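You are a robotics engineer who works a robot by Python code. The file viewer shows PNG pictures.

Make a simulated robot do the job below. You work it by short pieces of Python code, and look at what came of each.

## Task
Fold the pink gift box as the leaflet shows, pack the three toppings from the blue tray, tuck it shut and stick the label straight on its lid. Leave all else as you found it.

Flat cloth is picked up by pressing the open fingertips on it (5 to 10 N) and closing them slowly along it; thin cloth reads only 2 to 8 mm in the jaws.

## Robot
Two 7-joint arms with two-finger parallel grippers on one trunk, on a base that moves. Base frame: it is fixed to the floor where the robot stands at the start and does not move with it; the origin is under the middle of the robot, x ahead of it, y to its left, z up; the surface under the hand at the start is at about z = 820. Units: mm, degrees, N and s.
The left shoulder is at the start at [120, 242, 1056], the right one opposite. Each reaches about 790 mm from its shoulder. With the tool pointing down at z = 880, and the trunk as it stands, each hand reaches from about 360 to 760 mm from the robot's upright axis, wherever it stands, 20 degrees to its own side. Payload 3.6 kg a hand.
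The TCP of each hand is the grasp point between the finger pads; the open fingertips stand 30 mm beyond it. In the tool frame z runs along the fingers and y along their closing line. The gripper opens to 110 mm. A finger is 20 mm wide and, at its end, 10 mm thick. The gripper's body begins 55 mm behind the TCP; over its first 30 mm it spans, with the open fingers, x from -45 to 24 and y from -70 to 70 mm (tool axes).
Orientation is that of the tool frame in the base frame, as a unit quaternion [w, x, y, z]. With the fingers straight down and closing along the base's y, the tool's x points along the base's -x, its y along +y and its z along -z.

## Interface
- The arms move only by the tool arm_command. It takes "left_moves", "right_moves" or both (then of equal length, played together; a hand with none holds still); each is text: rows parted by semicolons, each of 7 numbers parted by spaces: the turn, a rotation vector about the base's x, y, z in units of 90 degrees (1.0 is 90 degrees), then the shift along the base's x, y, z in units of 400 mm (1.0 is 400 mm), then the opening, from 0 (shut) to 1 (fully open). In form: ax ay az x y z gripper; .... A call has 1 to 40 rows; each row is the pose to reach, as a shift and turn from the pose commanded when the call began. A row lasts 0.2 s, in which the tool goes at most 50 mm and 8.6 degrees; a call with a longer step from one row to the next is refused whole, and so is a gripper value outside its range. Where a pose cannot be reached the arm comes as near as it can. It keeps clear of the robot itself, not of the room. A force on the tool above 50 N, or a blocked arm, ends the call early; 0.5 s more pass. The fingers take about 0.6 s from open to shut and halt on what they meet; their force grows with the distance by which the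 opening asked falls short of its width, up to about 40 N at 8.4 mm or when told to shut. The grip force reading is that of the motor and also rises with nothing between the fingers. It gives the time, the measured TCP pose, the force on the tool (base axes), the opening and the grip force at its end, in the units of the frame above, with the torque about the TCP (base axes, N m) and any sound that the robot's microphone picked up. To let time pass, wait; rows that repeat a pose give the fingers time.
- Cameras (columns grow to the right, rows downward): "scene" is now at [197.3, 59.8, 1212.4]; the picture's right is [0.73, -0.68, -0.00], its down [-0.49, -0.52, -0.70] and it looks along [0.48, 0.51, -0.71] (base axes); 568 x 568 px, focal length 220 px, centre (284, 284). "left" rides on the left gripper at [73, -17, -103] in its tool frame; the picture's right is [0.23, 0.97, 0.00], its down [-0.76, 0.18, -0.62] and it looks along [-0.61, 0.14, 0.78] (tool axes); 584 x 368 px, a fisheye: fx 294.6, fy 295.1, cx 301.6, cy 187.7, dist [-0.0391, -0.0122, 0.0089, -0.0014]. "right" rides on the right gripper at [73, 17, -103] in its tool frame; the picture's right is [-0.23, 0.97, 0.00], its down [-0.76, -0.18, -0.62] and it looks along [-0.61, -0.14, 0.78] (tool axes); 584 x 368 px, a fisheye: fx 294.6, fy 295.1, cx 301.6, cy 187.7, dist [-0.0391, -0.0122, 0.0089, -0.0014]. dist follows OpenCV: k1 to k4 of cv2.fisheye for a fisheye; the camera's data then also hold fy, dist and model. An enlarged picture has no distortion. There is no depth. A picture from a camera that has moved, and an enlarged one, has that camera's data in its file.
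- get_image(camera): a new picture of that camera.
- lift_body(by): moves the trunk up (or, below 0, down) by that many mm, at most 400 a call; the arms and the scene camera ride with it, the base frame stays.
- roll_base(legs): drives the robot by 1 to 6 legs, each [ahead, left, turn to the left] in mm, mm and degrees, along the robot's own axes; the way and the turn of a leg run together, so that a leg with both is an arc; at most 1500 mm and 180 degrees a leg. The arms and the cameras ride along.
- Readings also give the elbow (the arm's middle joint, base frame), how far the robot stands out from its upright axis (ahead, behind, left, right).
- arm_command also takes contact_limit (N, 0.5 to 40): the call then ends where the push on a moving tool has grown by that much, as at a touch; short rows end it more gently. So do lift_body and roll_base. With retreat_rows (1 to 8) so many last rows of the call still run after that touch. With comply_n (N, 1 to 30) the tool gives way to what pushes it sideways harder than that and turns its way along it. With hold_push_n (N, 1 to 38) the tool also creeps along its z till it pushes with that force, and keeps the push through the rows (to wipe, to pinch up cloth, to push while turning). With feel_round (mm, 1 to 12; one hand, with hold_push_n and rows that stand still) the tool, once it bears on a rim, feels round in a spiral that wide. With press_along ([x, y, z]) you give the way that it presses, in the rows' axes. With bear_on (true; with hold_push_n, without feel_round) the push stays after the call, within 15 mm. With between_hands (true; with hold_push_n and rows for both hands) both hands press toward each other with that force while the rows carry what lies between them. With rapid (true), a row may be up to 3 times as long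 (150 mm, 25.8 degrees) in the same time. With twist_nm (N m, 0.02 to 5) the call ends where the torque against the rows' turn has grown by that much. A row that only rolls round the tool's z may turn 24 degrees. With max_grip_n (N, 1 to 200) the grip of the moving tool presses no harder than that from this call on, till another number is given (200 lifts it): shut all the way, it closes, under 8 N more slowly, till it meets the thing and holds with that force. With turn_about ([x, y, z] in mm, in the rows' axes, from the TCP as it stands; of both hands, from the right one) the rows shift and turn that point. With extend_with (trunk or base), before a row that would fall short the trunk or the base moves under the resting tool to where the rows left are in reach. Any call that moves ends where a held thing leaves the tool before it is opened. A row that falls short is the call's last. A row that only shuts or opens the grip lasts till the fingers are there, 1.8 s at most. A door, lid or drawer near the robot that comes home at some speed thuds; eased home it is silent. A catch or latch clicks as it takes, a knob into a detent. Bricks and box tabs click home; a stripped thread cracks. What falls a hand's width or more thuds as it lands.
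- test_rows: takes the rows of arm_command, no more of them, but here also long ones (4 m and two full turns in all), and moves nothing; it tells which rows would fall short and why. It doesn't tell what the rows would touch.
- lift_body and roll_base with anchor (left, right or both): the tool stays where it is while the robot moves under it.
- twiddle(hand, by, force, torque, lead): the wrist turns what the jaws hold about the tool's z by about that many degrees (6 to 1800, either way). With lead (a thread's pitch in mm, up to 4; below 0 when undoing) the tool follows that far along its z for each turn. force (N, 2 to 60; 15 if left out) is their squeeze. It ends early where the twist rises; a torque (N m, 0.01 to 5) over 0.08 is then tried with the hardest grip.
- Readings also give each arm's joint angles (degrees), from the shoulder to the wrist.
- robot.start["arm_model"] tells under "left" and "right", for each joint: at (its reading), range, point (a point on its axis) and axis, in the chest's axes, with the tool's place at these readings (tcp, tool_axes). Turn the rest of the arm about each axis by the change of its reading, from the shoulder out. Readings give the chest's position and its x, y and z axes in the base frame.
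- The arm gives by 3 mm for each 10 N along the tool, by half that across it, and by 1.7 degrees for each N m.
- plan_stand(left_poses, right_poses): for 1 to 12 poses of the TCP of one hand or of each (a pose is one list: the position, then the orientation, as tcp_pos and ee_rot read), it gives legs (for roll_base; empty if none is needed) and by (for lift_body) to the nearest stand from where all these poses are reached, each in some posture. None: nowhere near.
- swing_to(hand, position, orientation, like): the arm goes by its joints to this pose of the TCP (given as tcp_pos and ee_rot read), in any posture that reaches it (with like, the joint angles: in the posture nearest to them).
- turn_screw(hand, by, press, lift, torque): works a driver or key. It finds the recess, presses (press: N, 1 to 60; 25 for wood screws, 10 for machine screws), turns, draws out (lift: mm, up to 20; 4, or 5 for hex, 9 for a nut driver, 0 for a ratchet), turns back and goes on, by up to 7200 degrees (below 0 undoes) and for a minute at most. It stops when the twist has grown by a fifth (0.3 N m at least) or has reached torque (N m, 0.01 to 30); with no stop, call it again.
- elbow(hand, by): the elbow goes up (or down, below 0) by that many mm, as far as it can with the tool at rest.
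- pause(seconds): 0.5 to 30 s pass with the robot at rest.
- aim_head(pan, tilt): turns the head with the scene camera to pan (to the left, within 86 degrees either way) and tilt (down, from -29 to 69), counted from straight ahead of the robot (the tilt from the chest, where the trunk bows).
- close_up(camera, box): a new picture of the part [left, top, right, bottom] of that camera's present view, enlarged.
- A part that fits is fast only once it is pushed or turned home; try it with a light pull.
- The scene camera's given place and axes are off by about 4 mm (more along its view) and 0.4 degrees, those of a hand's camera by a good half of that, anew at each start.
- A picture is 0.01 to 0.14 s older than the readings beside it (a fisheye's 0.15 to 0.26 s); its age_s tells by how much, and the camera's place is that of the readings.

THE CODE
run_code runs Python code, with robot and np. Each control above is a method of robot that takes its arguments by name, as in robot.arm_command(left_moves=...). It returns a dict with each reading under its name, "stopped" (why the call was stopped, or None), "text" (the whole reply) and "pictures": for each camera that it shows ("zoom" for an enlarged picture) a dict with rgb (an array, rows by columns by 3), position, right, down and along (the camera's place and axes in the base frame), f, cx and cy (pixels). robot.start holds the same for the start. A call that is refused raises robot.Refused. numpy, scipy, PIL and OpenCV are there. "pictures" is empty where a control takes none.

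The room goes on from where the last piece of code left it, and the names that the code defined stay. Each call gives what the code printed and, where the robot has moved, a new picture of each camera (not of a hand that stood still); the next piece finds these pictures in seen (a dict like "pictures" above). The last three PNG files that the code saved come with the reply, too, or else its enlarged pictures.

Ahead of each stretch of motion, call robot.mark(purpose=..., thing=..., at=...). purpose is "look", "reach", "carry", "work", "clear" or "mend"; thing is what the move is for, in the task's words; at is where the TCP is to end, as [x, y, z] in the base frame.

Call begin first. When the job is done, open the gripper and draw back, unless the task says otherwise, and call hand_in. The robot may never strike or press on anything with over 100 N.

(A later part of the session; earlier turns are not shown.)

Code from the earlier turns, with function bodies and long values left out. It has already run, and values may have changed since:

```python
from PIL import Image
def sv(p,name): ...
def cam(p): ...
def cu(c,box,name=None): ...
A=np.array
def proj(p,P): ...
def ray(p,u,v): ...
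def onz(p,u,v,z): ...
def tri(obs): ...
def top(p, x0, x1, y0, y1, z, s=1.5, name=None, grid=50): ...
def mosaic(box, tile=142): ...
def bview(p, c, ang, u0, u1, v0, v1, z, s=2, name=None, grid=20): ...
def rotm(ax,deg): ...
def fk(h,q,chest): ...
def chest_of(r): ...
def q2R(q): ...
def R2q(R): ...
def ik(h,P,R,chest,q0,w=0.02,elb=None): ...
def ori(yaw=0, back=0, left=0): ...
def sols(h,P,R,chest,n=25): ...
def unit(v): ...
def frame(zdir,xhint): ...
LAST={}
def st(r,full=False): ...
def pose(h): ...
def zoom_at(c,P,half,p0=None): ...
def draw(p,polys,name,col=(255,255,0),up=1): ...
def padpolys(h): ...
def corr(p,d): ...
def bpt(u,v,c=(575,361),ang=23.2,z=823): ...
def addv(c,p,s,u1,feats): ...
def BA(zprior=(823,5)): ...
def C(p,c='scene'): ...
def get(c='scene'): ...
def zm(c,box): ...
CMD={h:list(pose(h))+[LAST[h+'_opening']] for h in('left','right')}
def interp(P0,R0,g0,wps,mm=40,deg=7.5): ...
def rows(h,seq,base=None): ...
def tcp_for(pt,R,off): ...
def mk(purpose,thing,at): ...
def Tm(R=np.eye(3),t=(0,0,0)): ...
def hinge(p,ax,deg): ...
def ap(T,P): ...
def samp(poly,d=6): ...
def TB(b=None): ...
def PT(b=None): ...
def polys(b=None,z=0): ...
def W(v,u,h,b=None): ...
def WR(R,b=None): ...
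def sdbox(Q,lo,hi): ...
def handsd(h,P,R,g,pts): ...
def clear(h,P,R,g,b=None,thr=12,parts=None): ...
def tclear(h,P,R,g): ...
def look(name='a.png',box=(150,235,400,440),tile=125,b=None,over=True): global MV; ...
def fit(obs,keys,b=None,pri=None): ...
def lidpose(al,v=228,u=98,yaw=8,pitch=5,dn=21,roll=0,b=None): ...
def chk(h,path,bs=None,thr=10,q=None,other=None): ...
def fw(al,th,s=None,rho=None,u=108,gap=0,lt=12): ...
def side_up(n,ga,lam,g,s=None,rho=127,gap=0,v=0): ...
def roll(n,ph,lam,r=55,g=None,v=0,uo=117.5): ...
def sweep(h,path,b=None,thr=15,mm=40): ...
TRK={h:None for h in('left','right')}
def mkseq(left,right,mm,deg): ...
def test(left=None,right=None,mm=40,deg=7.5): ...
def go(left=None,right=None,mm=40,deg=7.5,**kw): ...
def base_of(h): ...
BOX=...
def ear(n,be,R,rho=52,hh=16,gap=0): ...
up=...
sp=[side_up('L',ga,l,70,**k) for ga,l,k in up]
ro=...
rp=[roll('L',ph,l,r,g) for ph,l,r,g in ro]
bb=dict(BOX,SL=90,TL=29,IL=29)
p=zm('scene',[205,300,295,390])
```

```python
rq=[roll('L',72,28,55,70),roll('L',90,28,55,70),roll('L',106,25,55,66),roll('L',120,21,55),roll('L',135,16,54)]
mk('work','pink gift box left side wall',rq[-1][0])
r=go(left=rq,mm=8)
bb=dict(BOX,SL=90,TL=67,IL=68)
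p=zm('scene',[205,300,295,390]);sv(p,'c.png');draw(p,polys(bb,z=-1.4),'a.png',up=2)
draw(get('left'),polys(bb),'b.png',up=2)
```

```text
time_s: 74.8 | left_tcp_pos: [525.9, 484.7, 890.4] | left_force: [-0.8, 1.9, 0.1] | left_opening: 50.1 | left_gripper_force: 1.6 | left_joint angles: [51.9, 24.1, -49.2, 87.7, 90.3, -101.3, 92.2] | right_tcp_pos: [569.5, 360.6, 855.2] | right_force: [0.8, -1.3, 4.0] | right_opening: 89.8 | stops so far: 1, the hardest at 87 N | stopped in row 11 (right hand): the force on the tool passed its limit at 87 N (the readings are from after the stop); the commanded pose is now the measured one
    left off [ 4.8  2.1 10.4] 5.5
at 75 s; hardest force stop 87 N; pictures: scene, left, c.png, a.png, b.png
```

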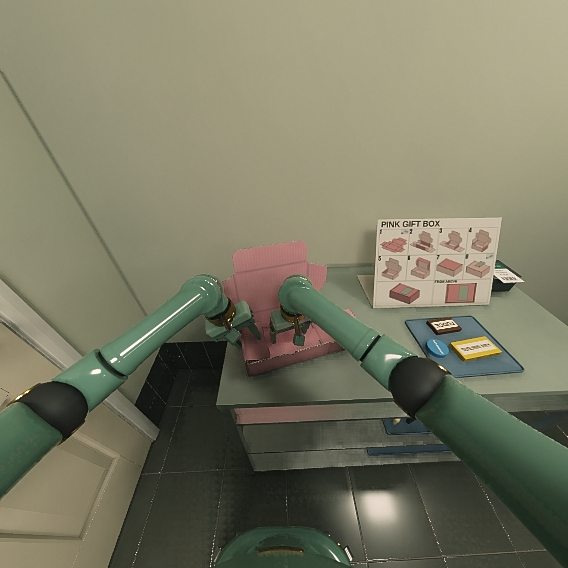

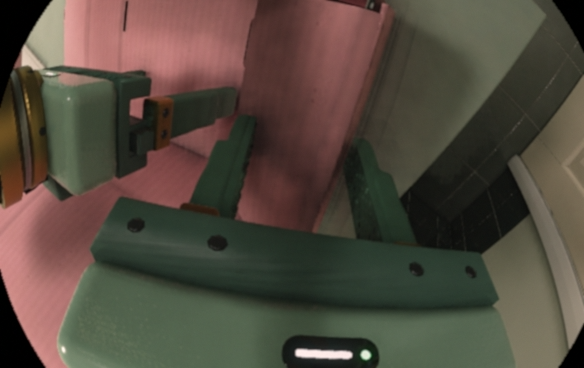

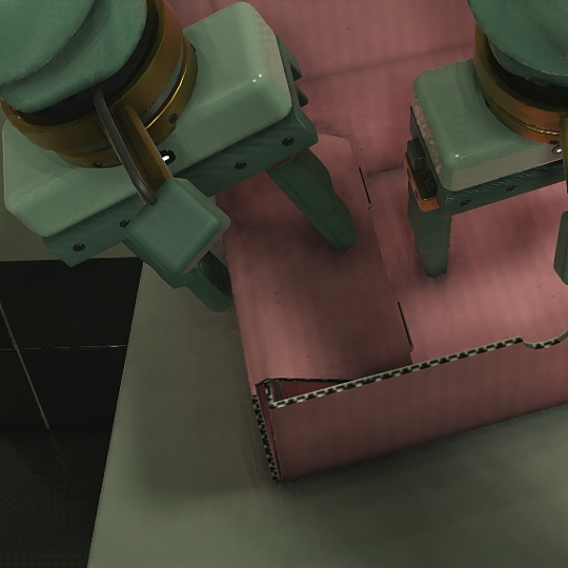

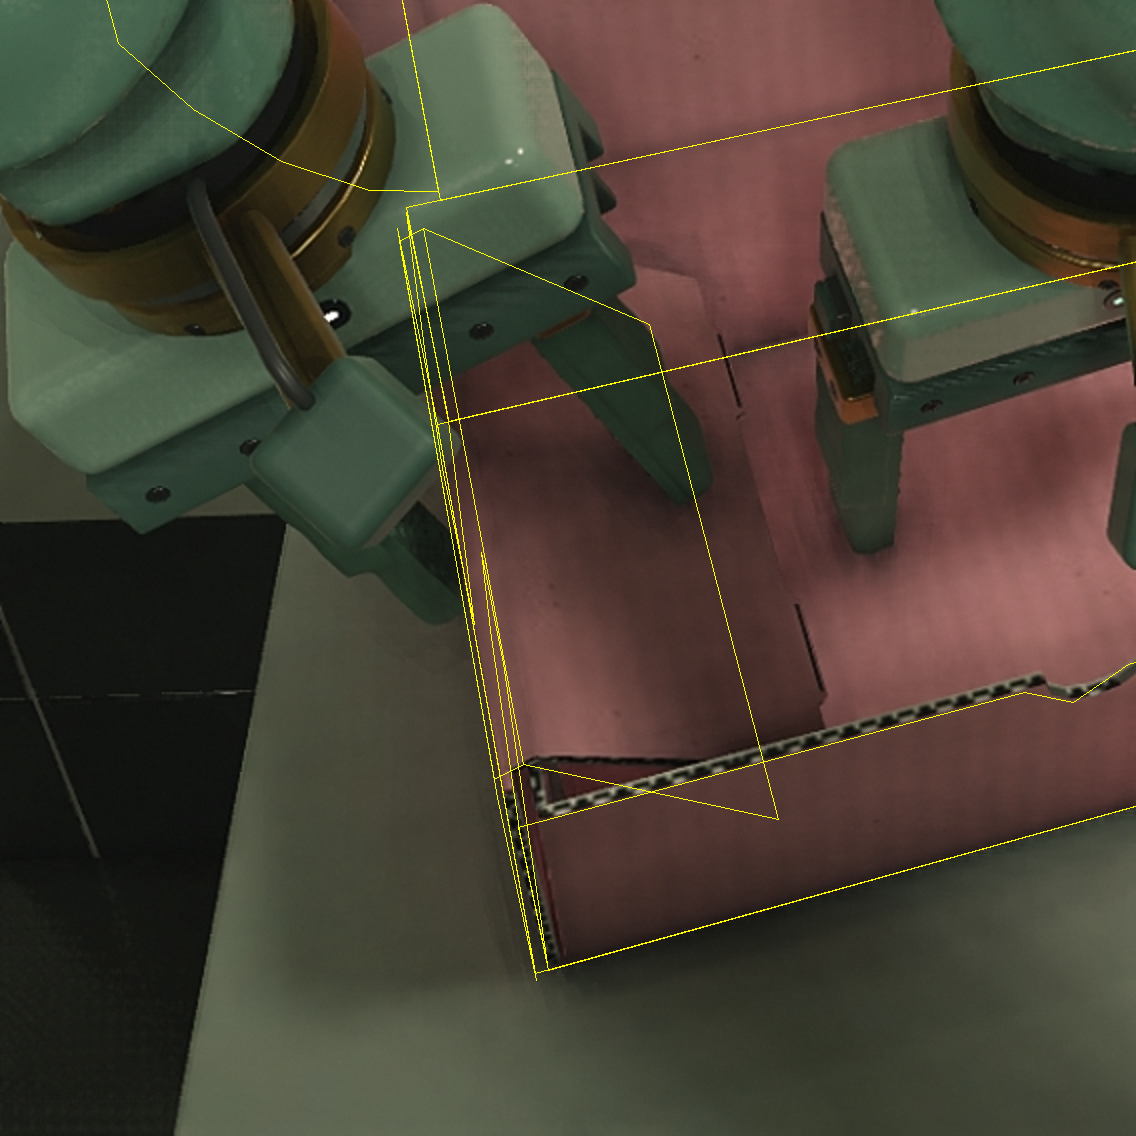

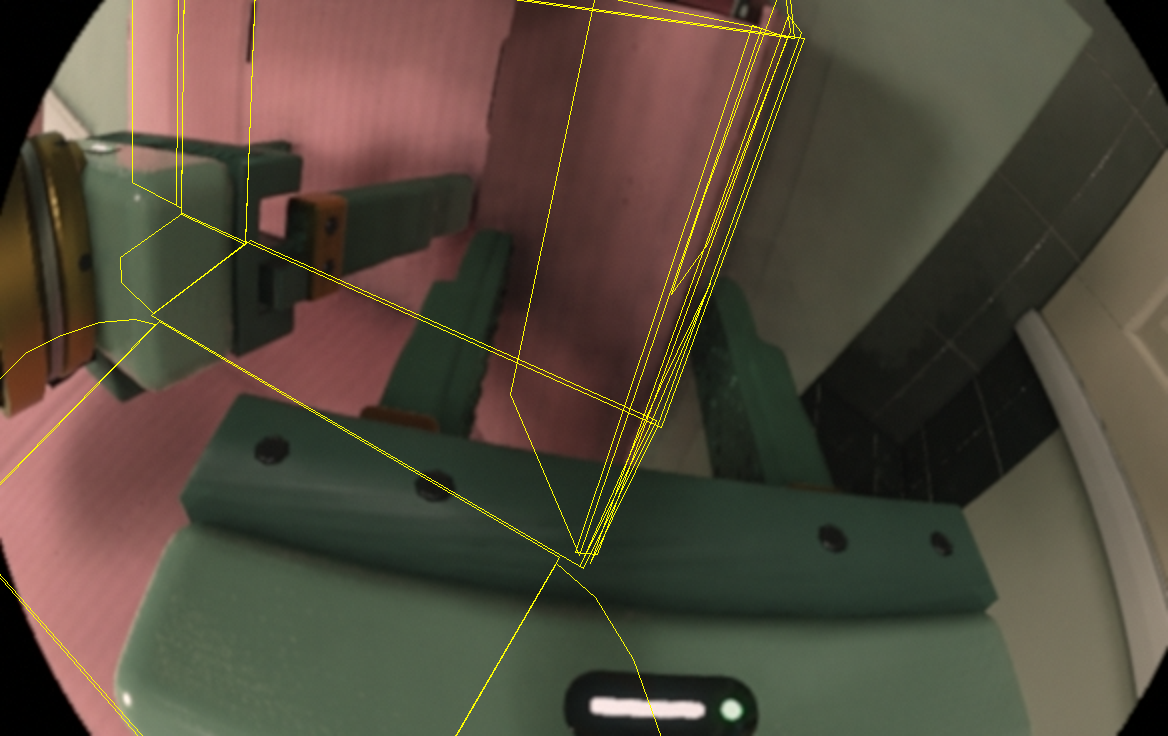

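```python
TRK['left']=None;TRK['right']=None;CMD['left'][2]=LAST['left_opening']
look(box=(150,200,400,450),over=False)
pz=p
sv(zm('scene',[235,350,265,380]),'b.png');sv(zm('left',[300,0,420,120]),'c.png')
print(LAST['left_ee_rot'],LAST['right_ee_rot'])
```

```text
[0.022, -0.14, 0.972, -0.185] [0.09, -0.177, 0.98, 0.016]
at 75 s; pictures: a.png, b.png, c.png
```

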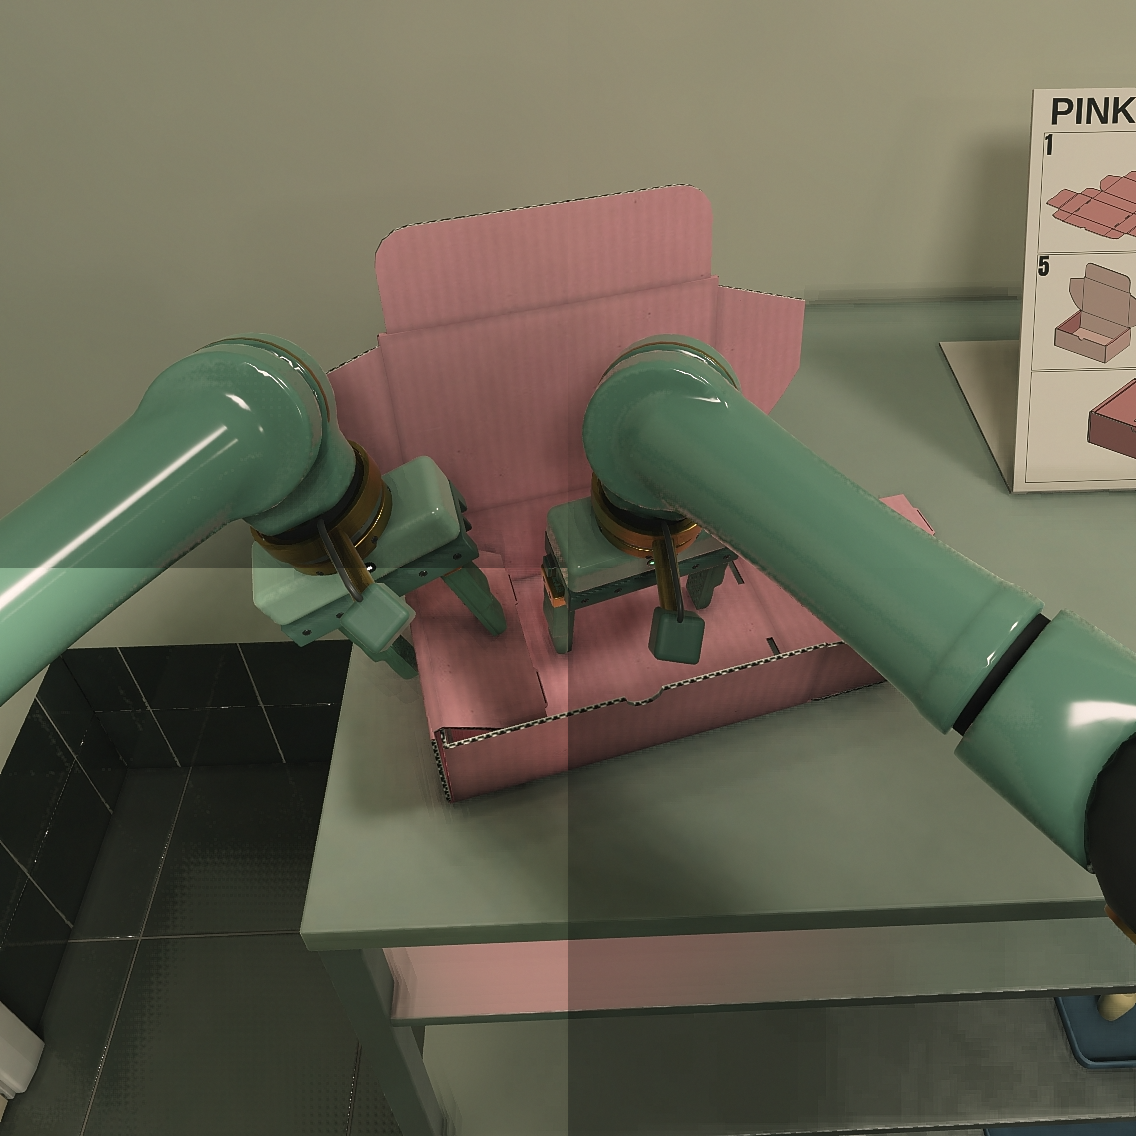

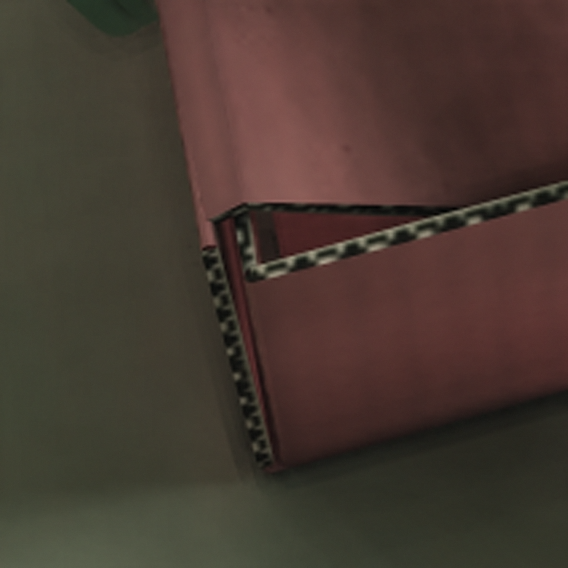

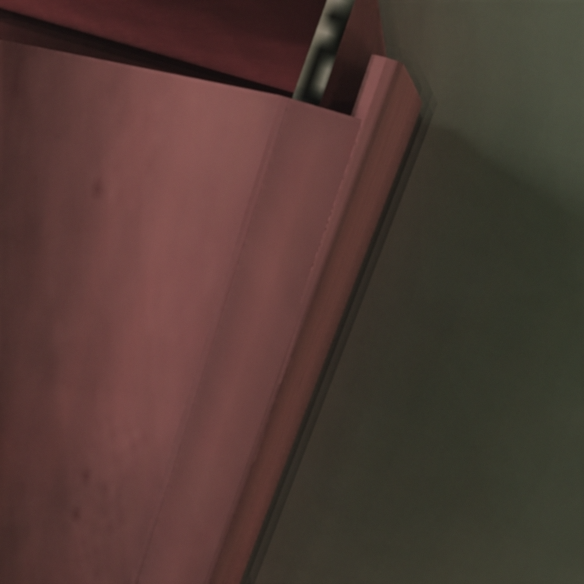

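```python
BOX.update(SL=89,TL=58,IL=58)
BOX=fit([(MV,'F',(-144.4,11,-1.4),(625,700)),(MV,'F',(-144.4,-11,-1.4),(661,690)),(MV,'F',(-144.4,112.7,-1.4),(447,745)),(MV,'F',(-74,112.7,-2),(453,800)),(MV,'fR',(261,-166),(804,300)),(MV,'IR',(69,-262.5),(904,495)),(MV,'lid',(289.4,104.6),(379,334)),(MV,'lid',(289.4,-104.6),(718,276)),(MV,'base',(-24.2,-109.3),(770,638)),(MV,'IL',(69,262.5,-3),(507,569)),(MV,'SL',(-75.5,187,-1.4),(434,739))],['F','x','y','a','B','SL','IL'])
Ti=np.linalg.inv(TB());P,R=pose('left');o=LAST['left_opening']/2
print('pad I',ap(Ti,P+R@A([0,-o,30])),'pad O',ap(Ti,P+R@A([0,o,30])))
P,R=pose('right');print('right',ap(Ti,P+R@A([10,45,30])),ap(Ti,P+R@A([10,-45,30])),clear('right',P,R,90,thr=25))
for ph,l in((120,21),(135,16),(150,11),(165,6),(180,0)):
    P,R,g=roll('L',ph,l,53);print(ph,np.round(P,1),round(g,1),np.round(ap(Ti,P+R@A([0,-g/2,30])),1))
print(LAST['left_joint angles'],LAST['right_joint angles'])
for h in('left','right'):print([np.round(x) for x in fk(h,LAST[h+'_joint angles'],chest_of(LAST))[2][3:]])
```

```text
{'F': 85.0, 'x': 550.8, 'y': 380.4, 'a': 16.0, 'B': 81.2, 'SL': 92.1, 'IL': 70.7} res [-0.2 -0.5  0.6 -0.4 -2.   1.1  1.   1.5  0.1  0.2  0.7  1.   0.7 -0.2
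 -0.4  0.2  0.2  2.  -5.3 -4.8  4.3 -0.6]
pad I [ 4.82816818 72.8779093  49.25603923] pad O [  4.43760572 119.4974743   30.91282193]
right [ 4.64313377 20.36924193  1.45833404] [ 11.63472153 -69.3587675    1.50333022] {'f+:base': 1.5, 'f-:base': 2.1, 'f+:IL': 17.4}
120 [522.9 477.5 888.2] 58.2 [-0.  63.2 48.2]
135 [522.6 478.8 880.8] 48.5 [ 0.  70.9 36.2]
150 [521.8 481.4 875. ] 36.8 [ 0.  81.3 26.7]
165 [520.8 484.9 871.2] 23.8 [ 0.  93.8 20.2]
180 [519.8 488.4 869.5] 10.1 [  0.  107.4  17.1]
[51.9, 24.1, -49.2, 87.7, 90.3, -101.3, 92.2] [57.8, 1.0, -53.1, 61.5, 67.6, -104.1, 56.1]
[array([ 285.,  734., 1023.]), array([ 368.,  684., 1024.]), array([ 506.,  552., 1067.]), array([ 511.,  532., 1016.])]
[array([ 316.,  161., 1034.]), array([ 396.,  213., 1021.]), array([ 536.,  349., 1041.]), array([545., 352., 987.])]
at 75 s; pictures: none, as the robot has not moved
```

```python
def roll_g(n,g,uo=118.0,r=None,v=4):
    # solve the roll angle for a given opening
    best=None
    for ph in np.arange(100,180.1,0.5):
        l=np.interp(ph,[100,120,135,150,165,180],[26,21,16,11,5,0]);rr=r or np.interp(ph,[120,150,175],[42,48,52])
        w=roll(n,ph,l,rr,v=v,uo=uo)
        if best is None or abs(w[2]-g)<abs(best[1][2]-g):best=(ph,w)
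    return best
gs=[46.6,43.2,39.8,36.4,33,29.6,26.2,22.8,19.4,16]
ws=[roll_g('L',g) for g in gs];print([w[0] for w in ws])
gl=[50]+gs
path=[(w[1][0],w[1][1],gl[i]) for i,w in enumerate(ws)]+[(ws[-1][1][0],ws[-1][1][1],gs[-1])]
mk('work','pink gift box left side wall',path[-1][0])
r=go(left=path,contact_limit=20)
bb=dict(BOX,SL=90,TL=86,IL=86)
p=zm('scene',[205,300,295,390]);sv(p,'a.png')
draw(get('left'),polys(bb),'b.png',up=2);sv(zm('right',[420,0,584,200]),'c.png')
```

```text
[np.float64(126.5), np.float64(135.0), np.float64(141.5), np.float64(147.5), np.float64(152.5), np.float64(157.5), np.float64(162.0), np.float64(166.0), np.float64(170.0), np.float64(174.0)]
time_s: 77.9 | left_tcp_pos: [523.1, 483.9, 875.3] | left_force: [1.4, -4.9, 9.6] | left_opening: 22.3 | left_gripper_force: 23.9 | left_joint angles: [59.4, 18.1, -59.7, 79.7, 91.9, -116.2, 104.5] | right_tcp_pos: [569.1, 359.8, 855.3] | right_force: [0.0, 0.7, 4.4] | right_opening: 89.8 | stops so far: 1, the hardest at 87 N
    left off [-0.9 -4.3  4.1] 1.0
at 78 s; pictures: scene, left, a.png, b.png, c.png
```

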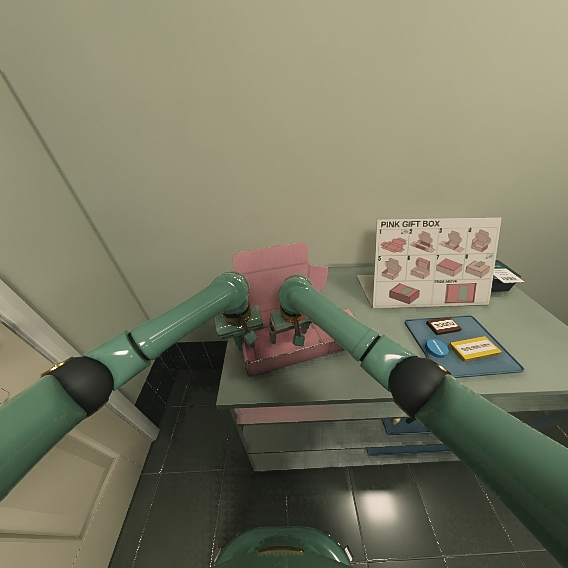

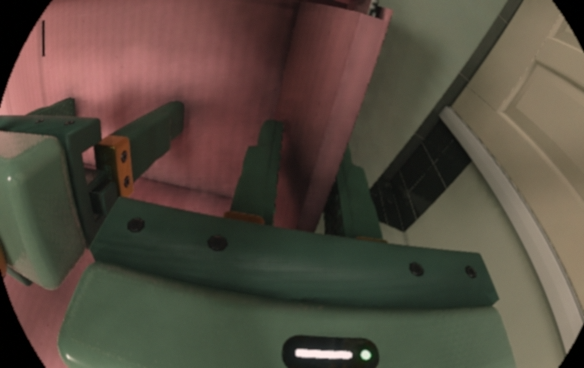

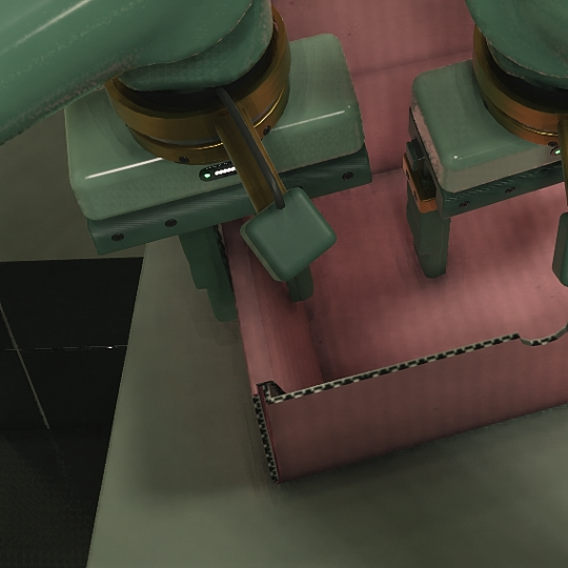

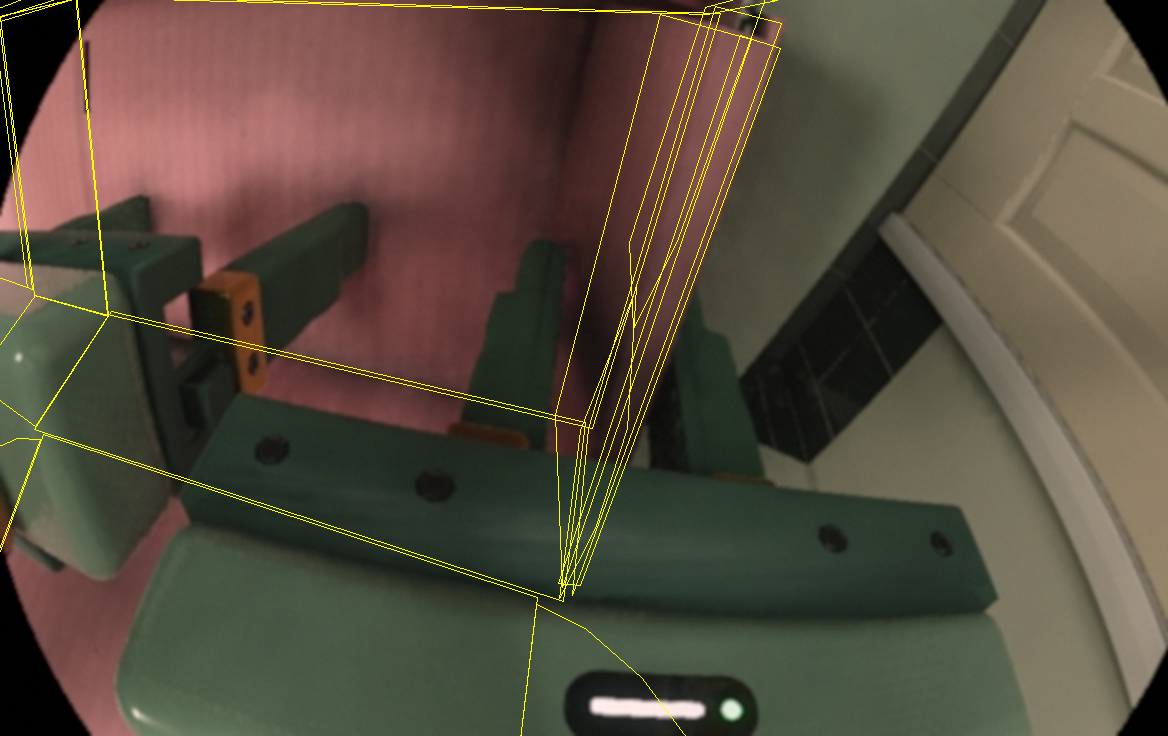

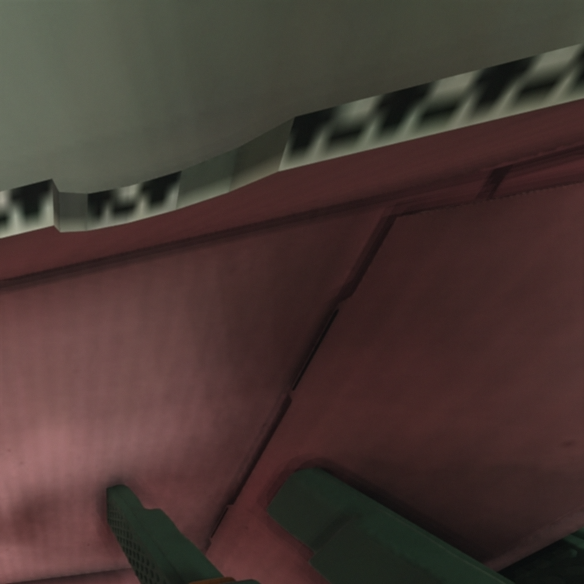

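```python
Rv=WR(ori(0,0,0));Rv2=WR(ori(0,0,2))
z1=876.0
def at(v,u,z):p=W(v,u,0);p[2]=z;return p
path=[(at(4,108.5,z1),Rv2,16,2),(at(4,110,z1),Rv2,12),(at(4,111.5,z1),Rv,8),(at(4,112,z1),Rv,4),(at(4,112,z1),Rv,0)]
mk('work','pink gift box left side wall',path[-1][0])
r=go(left=path,contact_limit=20)
print(r['text'][-300:])
p=zm('scene',[205,300,295,390]);sv(p,'a.png');sv(zm('right',[420,0,584,200]),'c.png')
```

```text
time_s: 79.8 | left_tcp_pos: [522.3, 489.3, 877.9] | left_force: [1.8, -0.7, 5.4] | left_opening: 8.4 | left_gripper_force: 27.2 | left_joint angles: [60.8, 17.7, -61.2, 79.0, 93.4, -119.3, 106.8] | right_tcp_pos: [568.9, 359.8, 855.3] | right_force: [-0.6, 0.2, 5.2] | right_opening: 89.8 | stops so far: 1, the hardest at 87 N
    left off [-1.5  0.2  1.9] 0.3
wn, up): [-334.0, 429.0]
robot x, y, heading: [-1.9, 383.0, -0.5]
stands out: [605.0, 271.0, 389.0, 308.0]
chest position: [44.0, 384.5, 1220.3]
chest axes: [[0.9929, -0.0033, -0.1188], [0.0033, 1.0, 0.0001], [0.1188, -0.0005, 0.9929]]
head pan, tilt: [0.1, 40.0]
stops so far: 1, the hardest at 87 N
at 80 s; pictures: scene, left, a.png, c.png
```

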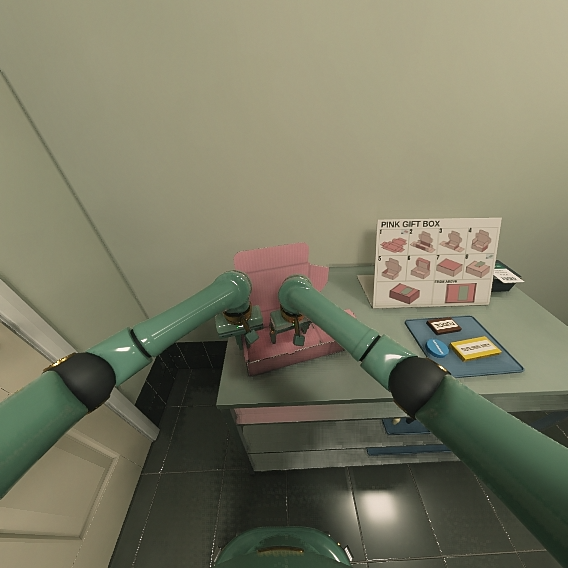

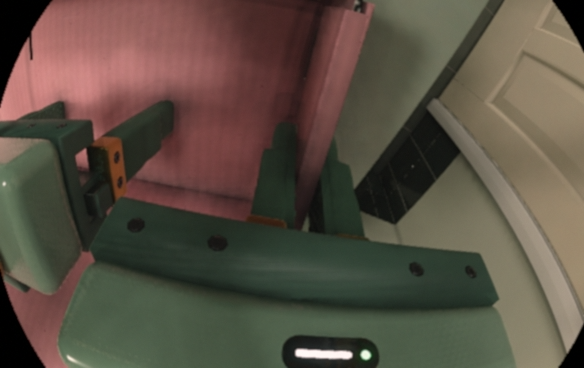

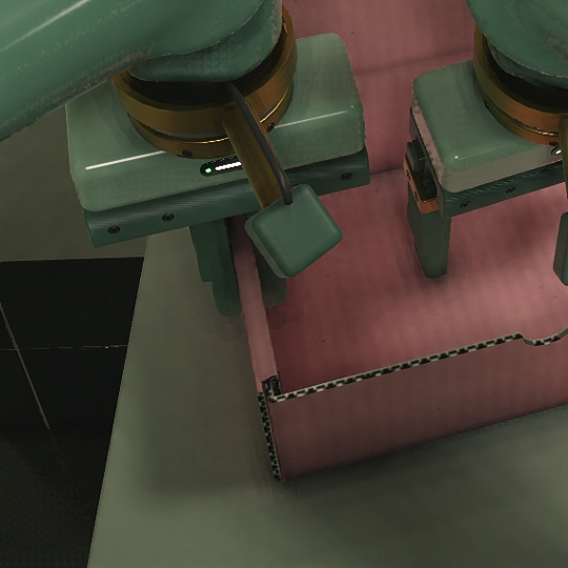

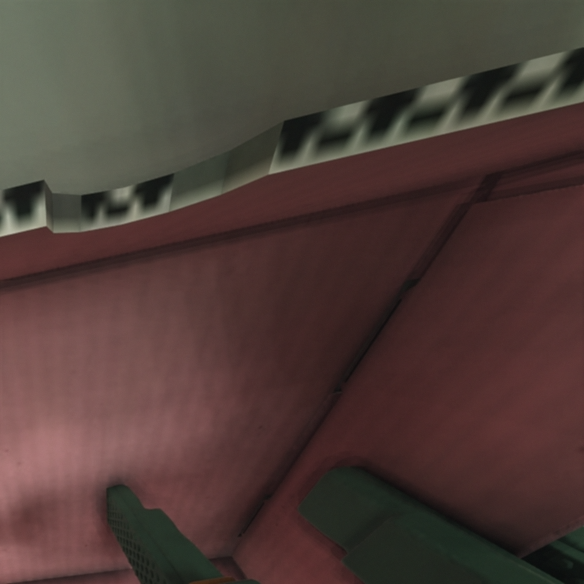

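```python
Rg=get('right')
for nm,v in(('a.png',-39),('b.png',39)):
    p=C(zoom_at('right',W(v,108,2),40,Rg),'right');sv(p,nm)
p=C(zoom_at('left',W(-39,108,2),45,get('left')),'left');sv(p,'c.png')
print([l for l in r['text'].split('\n') if 'sound' in l or 'click' in l or 'heard' in l],[k for k in r.keys()])
```

```text
[] ['stopped', 'text', 'time_s', 'left_tcp_pos', 'left_ee_rot', 'left_force', 'left_ft_torque', 'left_opening', 'left_gripper_force', 'left_joint angles', 'left_elbow', 'right_tcp_pos', 'right_ee_rot', 'right_force', 'right_ft_torque', 'right_opening', 'right_gripper_force', 'right_joint angles', 'right_elbow', "left joints allow a turn about the tool's z of", 'trunk travel left (down, up)', 'robot x, y, heading', 'stands out', 'chest position', 'chest axes', 'head pan, tilt', 'stops so far', 'pictures']
at 80 s; pictures: a.png, b.png, c.png
```

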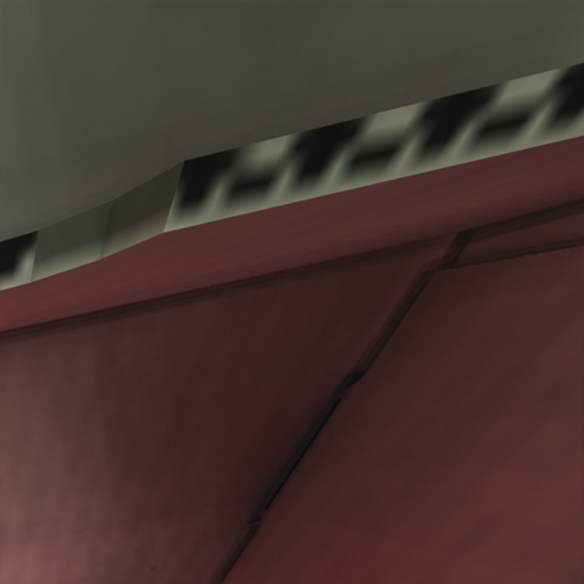

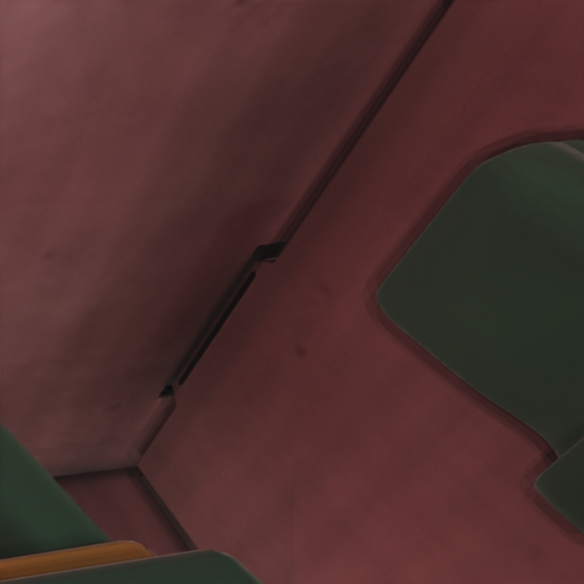

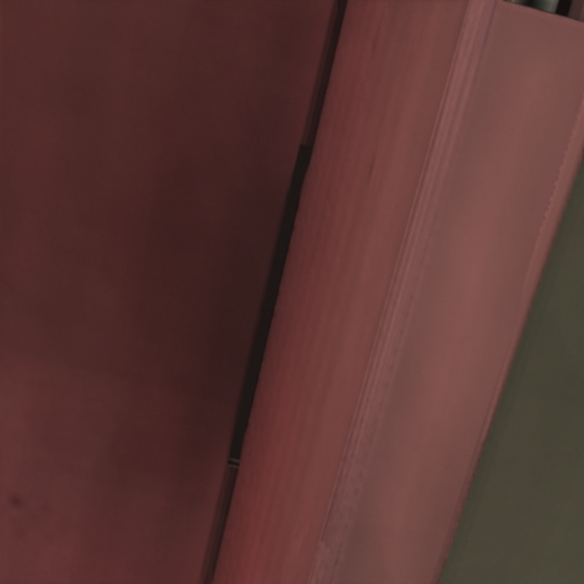

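```python
def enh(p,name,up=2,g=0.6):
    im=p['rgb'].astype(float);lo,hi=np.percentile(im,0.2),np.percentile(im,99.8)
    im=np.clip((im-lo)/(hi-lo),0,1)**g*255
    Image.fromarray(im.astype(np.uint8)).resize((im.shape[1]*up,im.shape[0]*up),Image.BICUBIC).save(name)
def avgzoom(c,P,half,p0,n=4):
    ps=[zoom_at(c,P,half,p0) for i in range(n)];p=C(ps[0],c);p['rgb']=np.mean([q['rgb'] for q in ps],0).astype(np.uint8);return p
enh(avgzoom('right',W(39,106,0),22,Rg),'a.png')
enh(avgzoom('right',W(-39,106,0),26,Rg),'b.png')
```

```text
at 80 s; pictures: a.png, b.png
```

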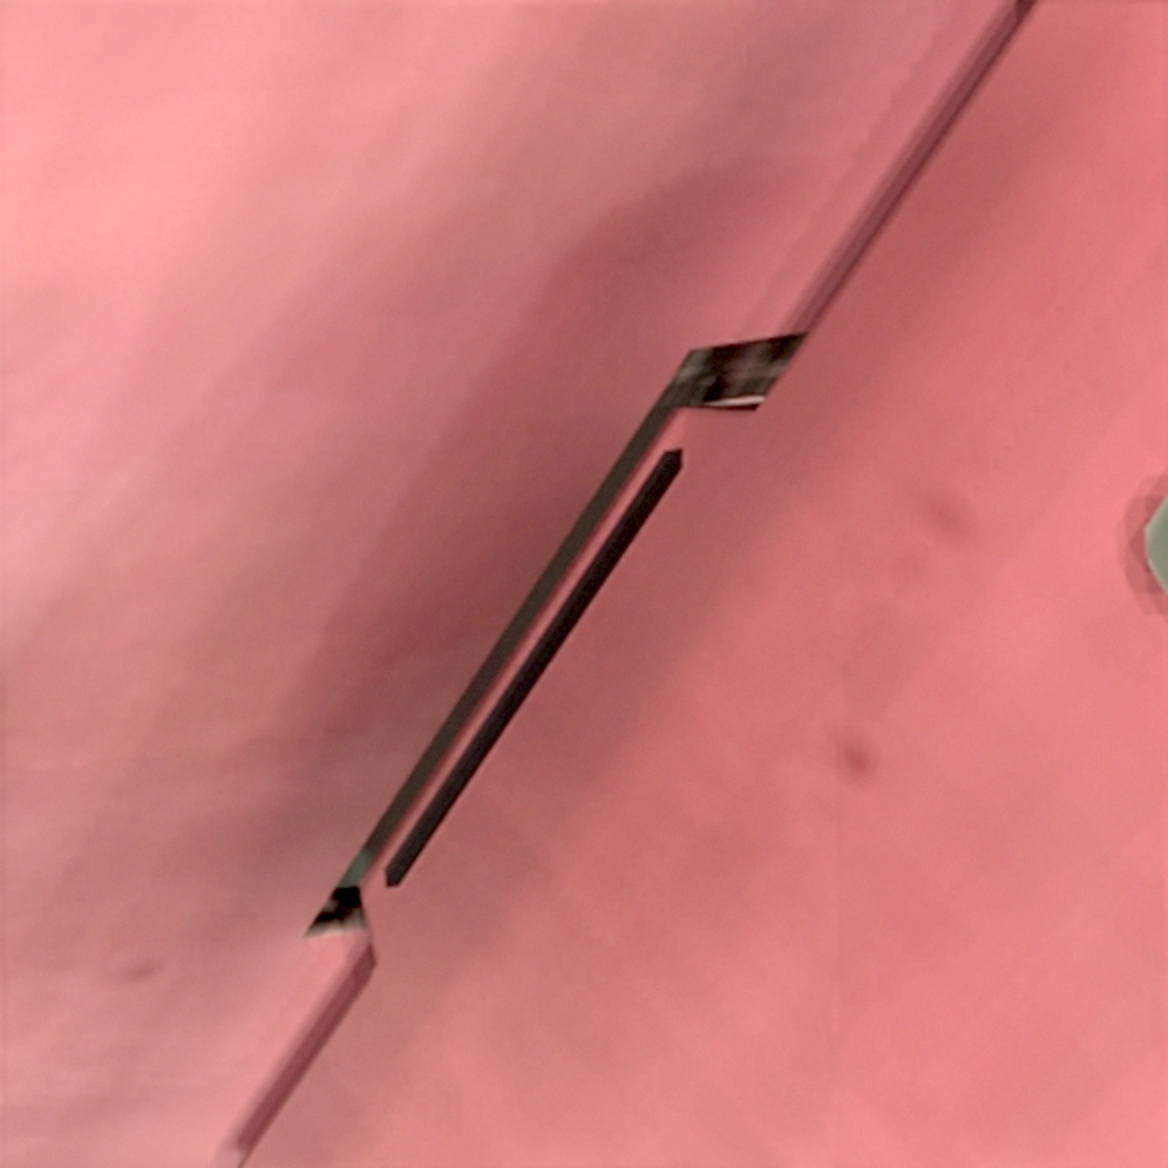

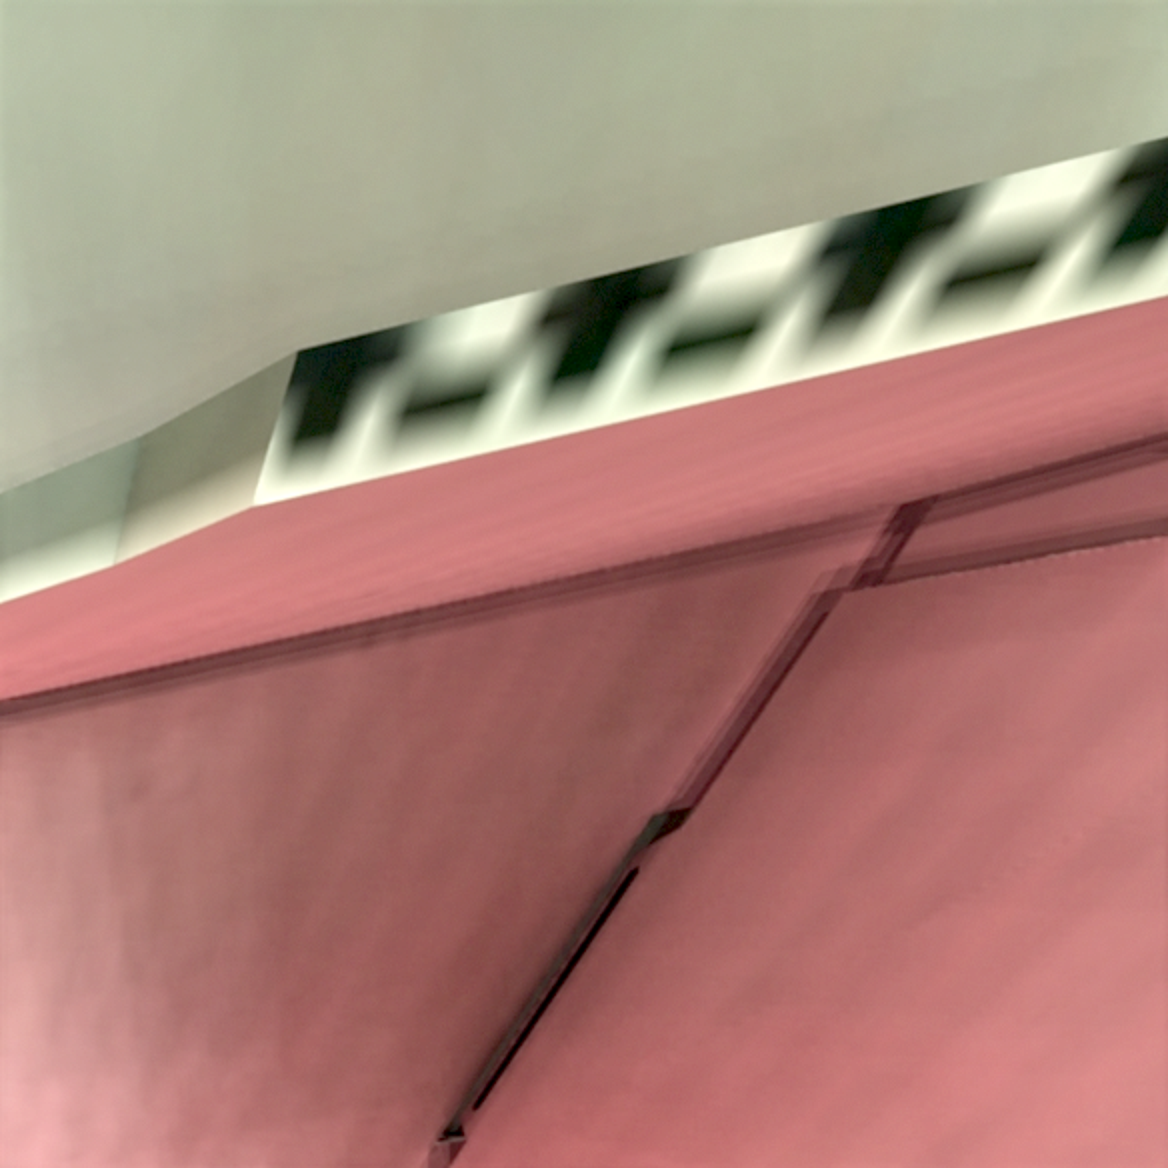

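```python
Sg=get('scene')
p=avgzoom('scene',W(-74,112,50),9,Sg);enh(p,'a.png')
Lg=get('left');p=avgzoom('left',W(-70,112,70),40,Lg);enh(p,'b.png')
draw(get('right'),polys(dict(BOX,SL=90,TL=90,IL=90)),'c.png',up=2)
```

```text
at 80 s; pictures: a.png, b.png, c.png
```

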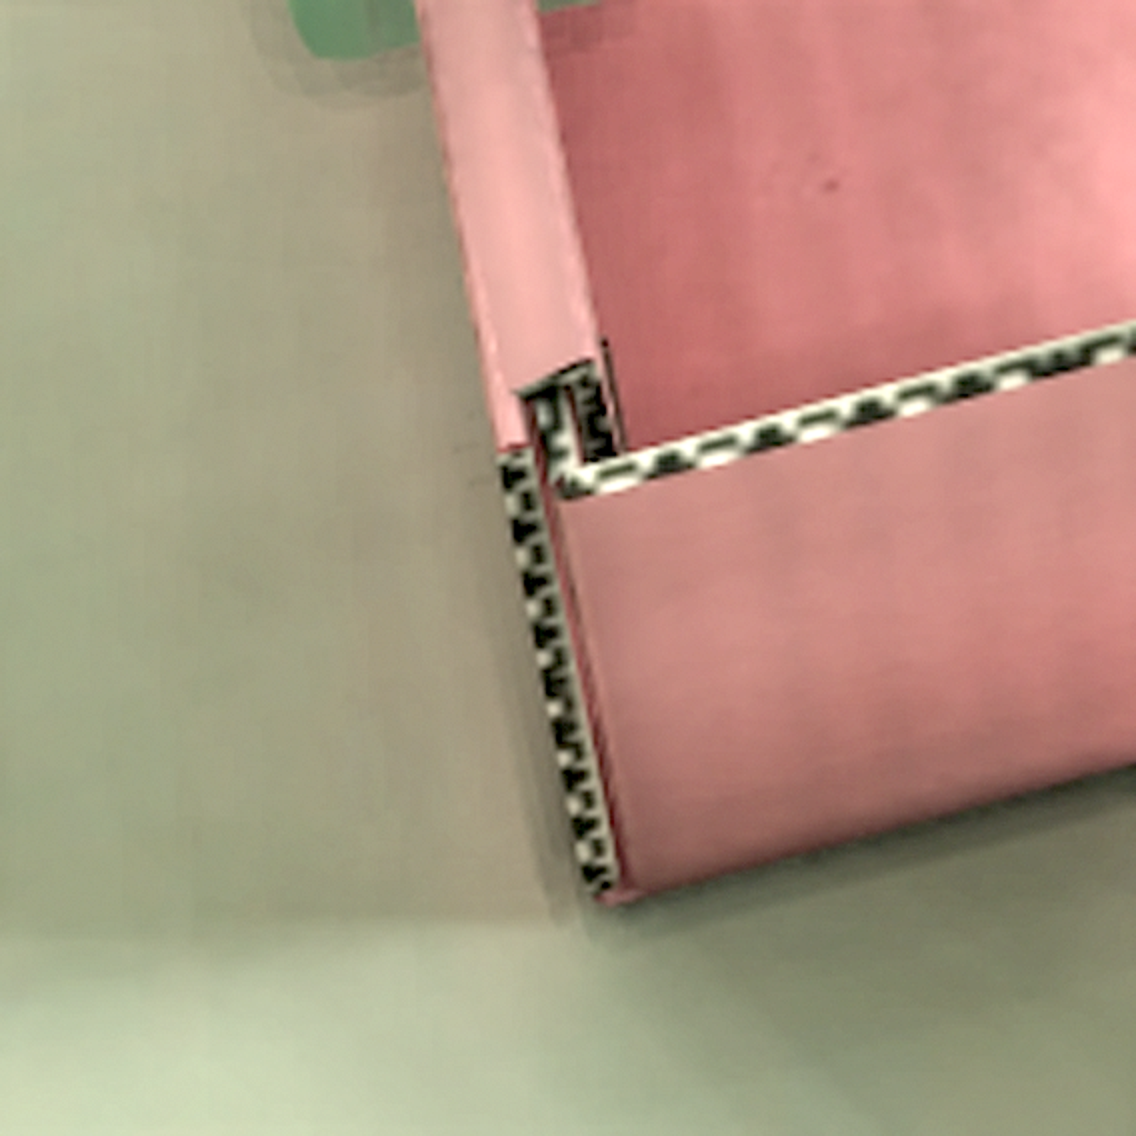

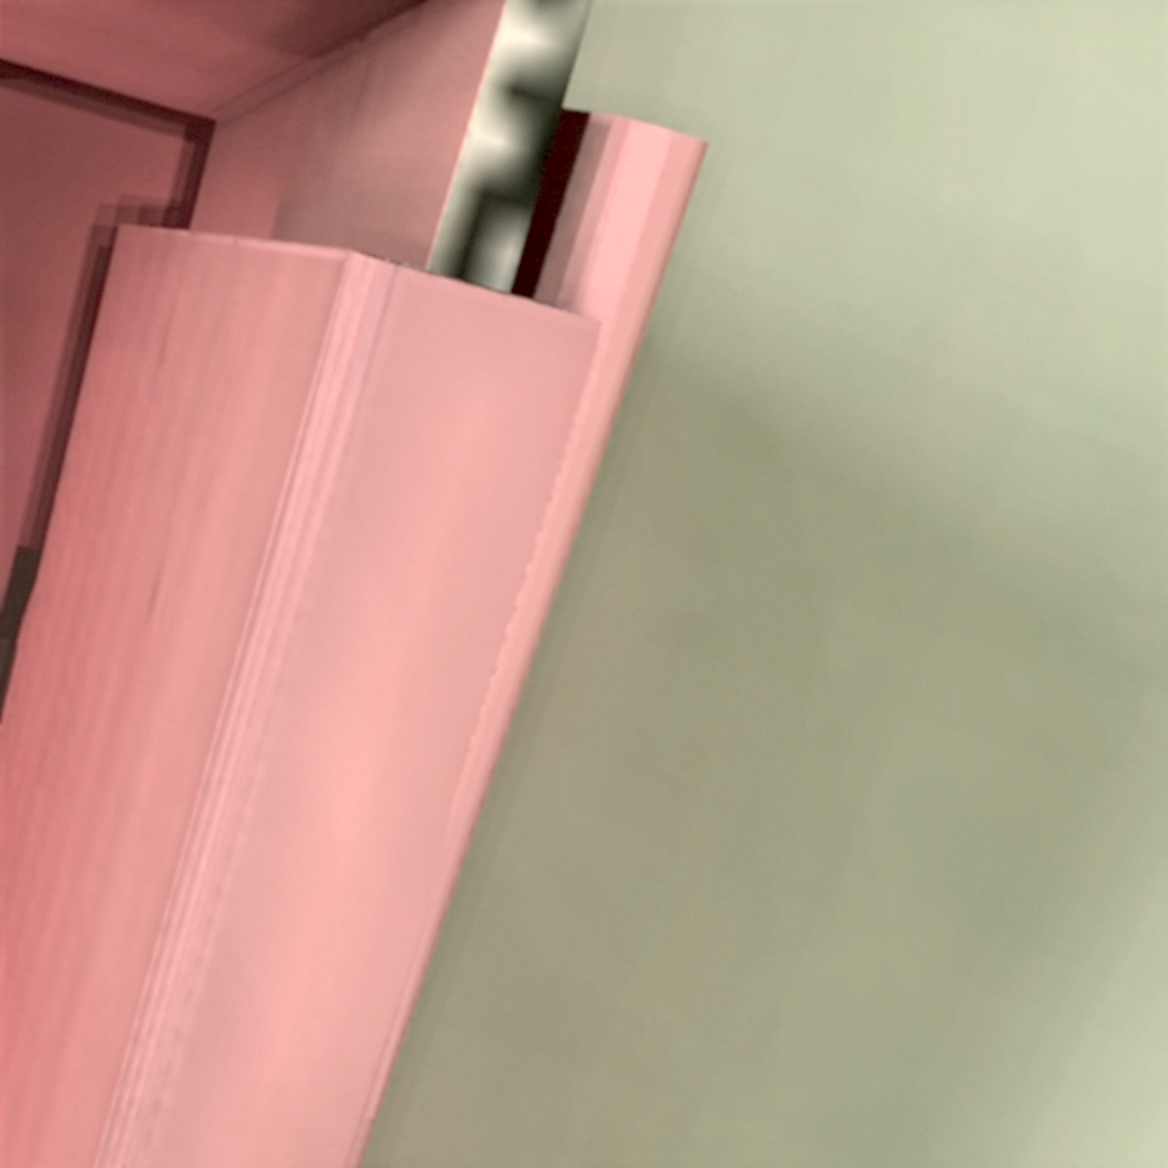

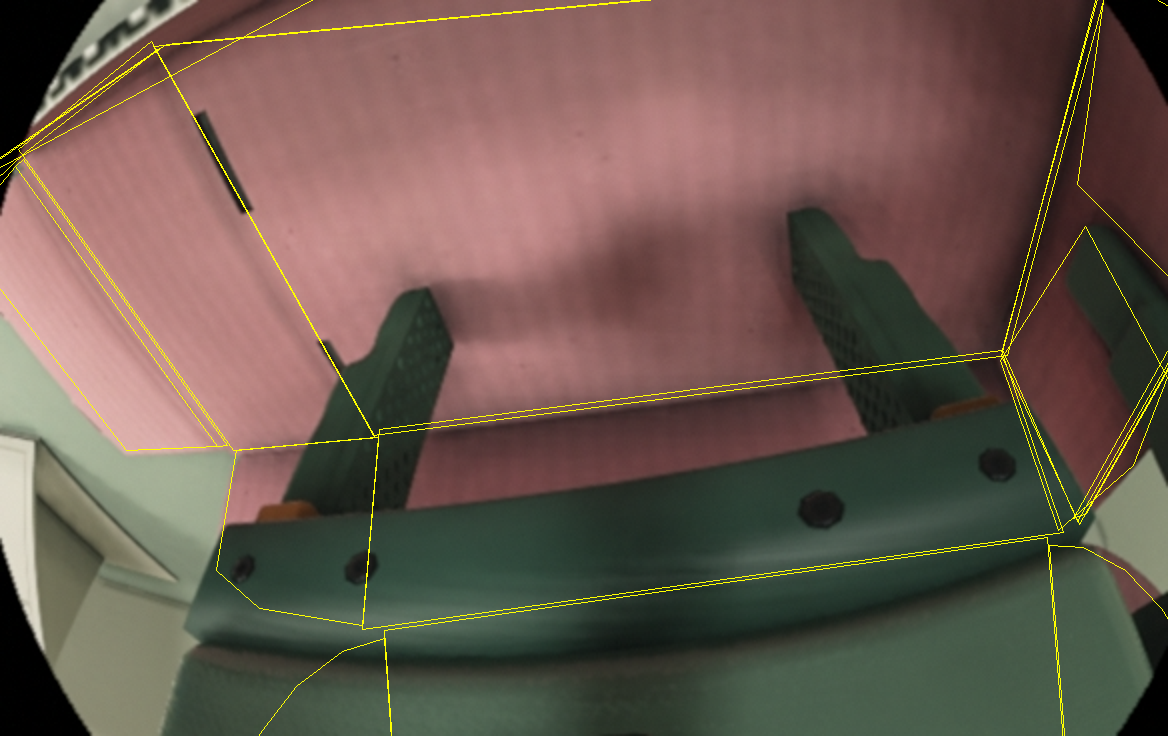

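```python
P,R=base_of('left')
mk('work','pink gift box left side wall',P+[0,0,-8])
r=go(left=[(P,R,0,2),(P+[0,0,-8],R,0,6)],contact_limit=25,max_grip_n=10)
Rg=get('right');enh(avgzoom('right',W(39,106,0),22,Rg),'a.png',up=1)
Sg=get('scene');enh(avgzoom('scene',W(-74,112,50),9,Sg),'b.png',up=1)
```

```text
time_s: 81.7 | left_tcp_pos: [522.3, 489.2, 877.7] | left_force: [-3.0, 2.1, 23.8] | left_opening: 8.5 | left_gripper_force: 27.7 | left_joint angles: [60.8, 17.4, -61.2, 78.3, 93.2, -119.1, 106.2] | right_tcp_pos: [569.0, 361.2, 854.5] | right_force: [1.5, -1.2, 2.9] | right_opening: 89.8 | stops so far: 1, the hardest at 87 N
    left off [-1.5  0.1  9.7] 0.5
at 82 s; pictures: scene, a.png, b.png
```

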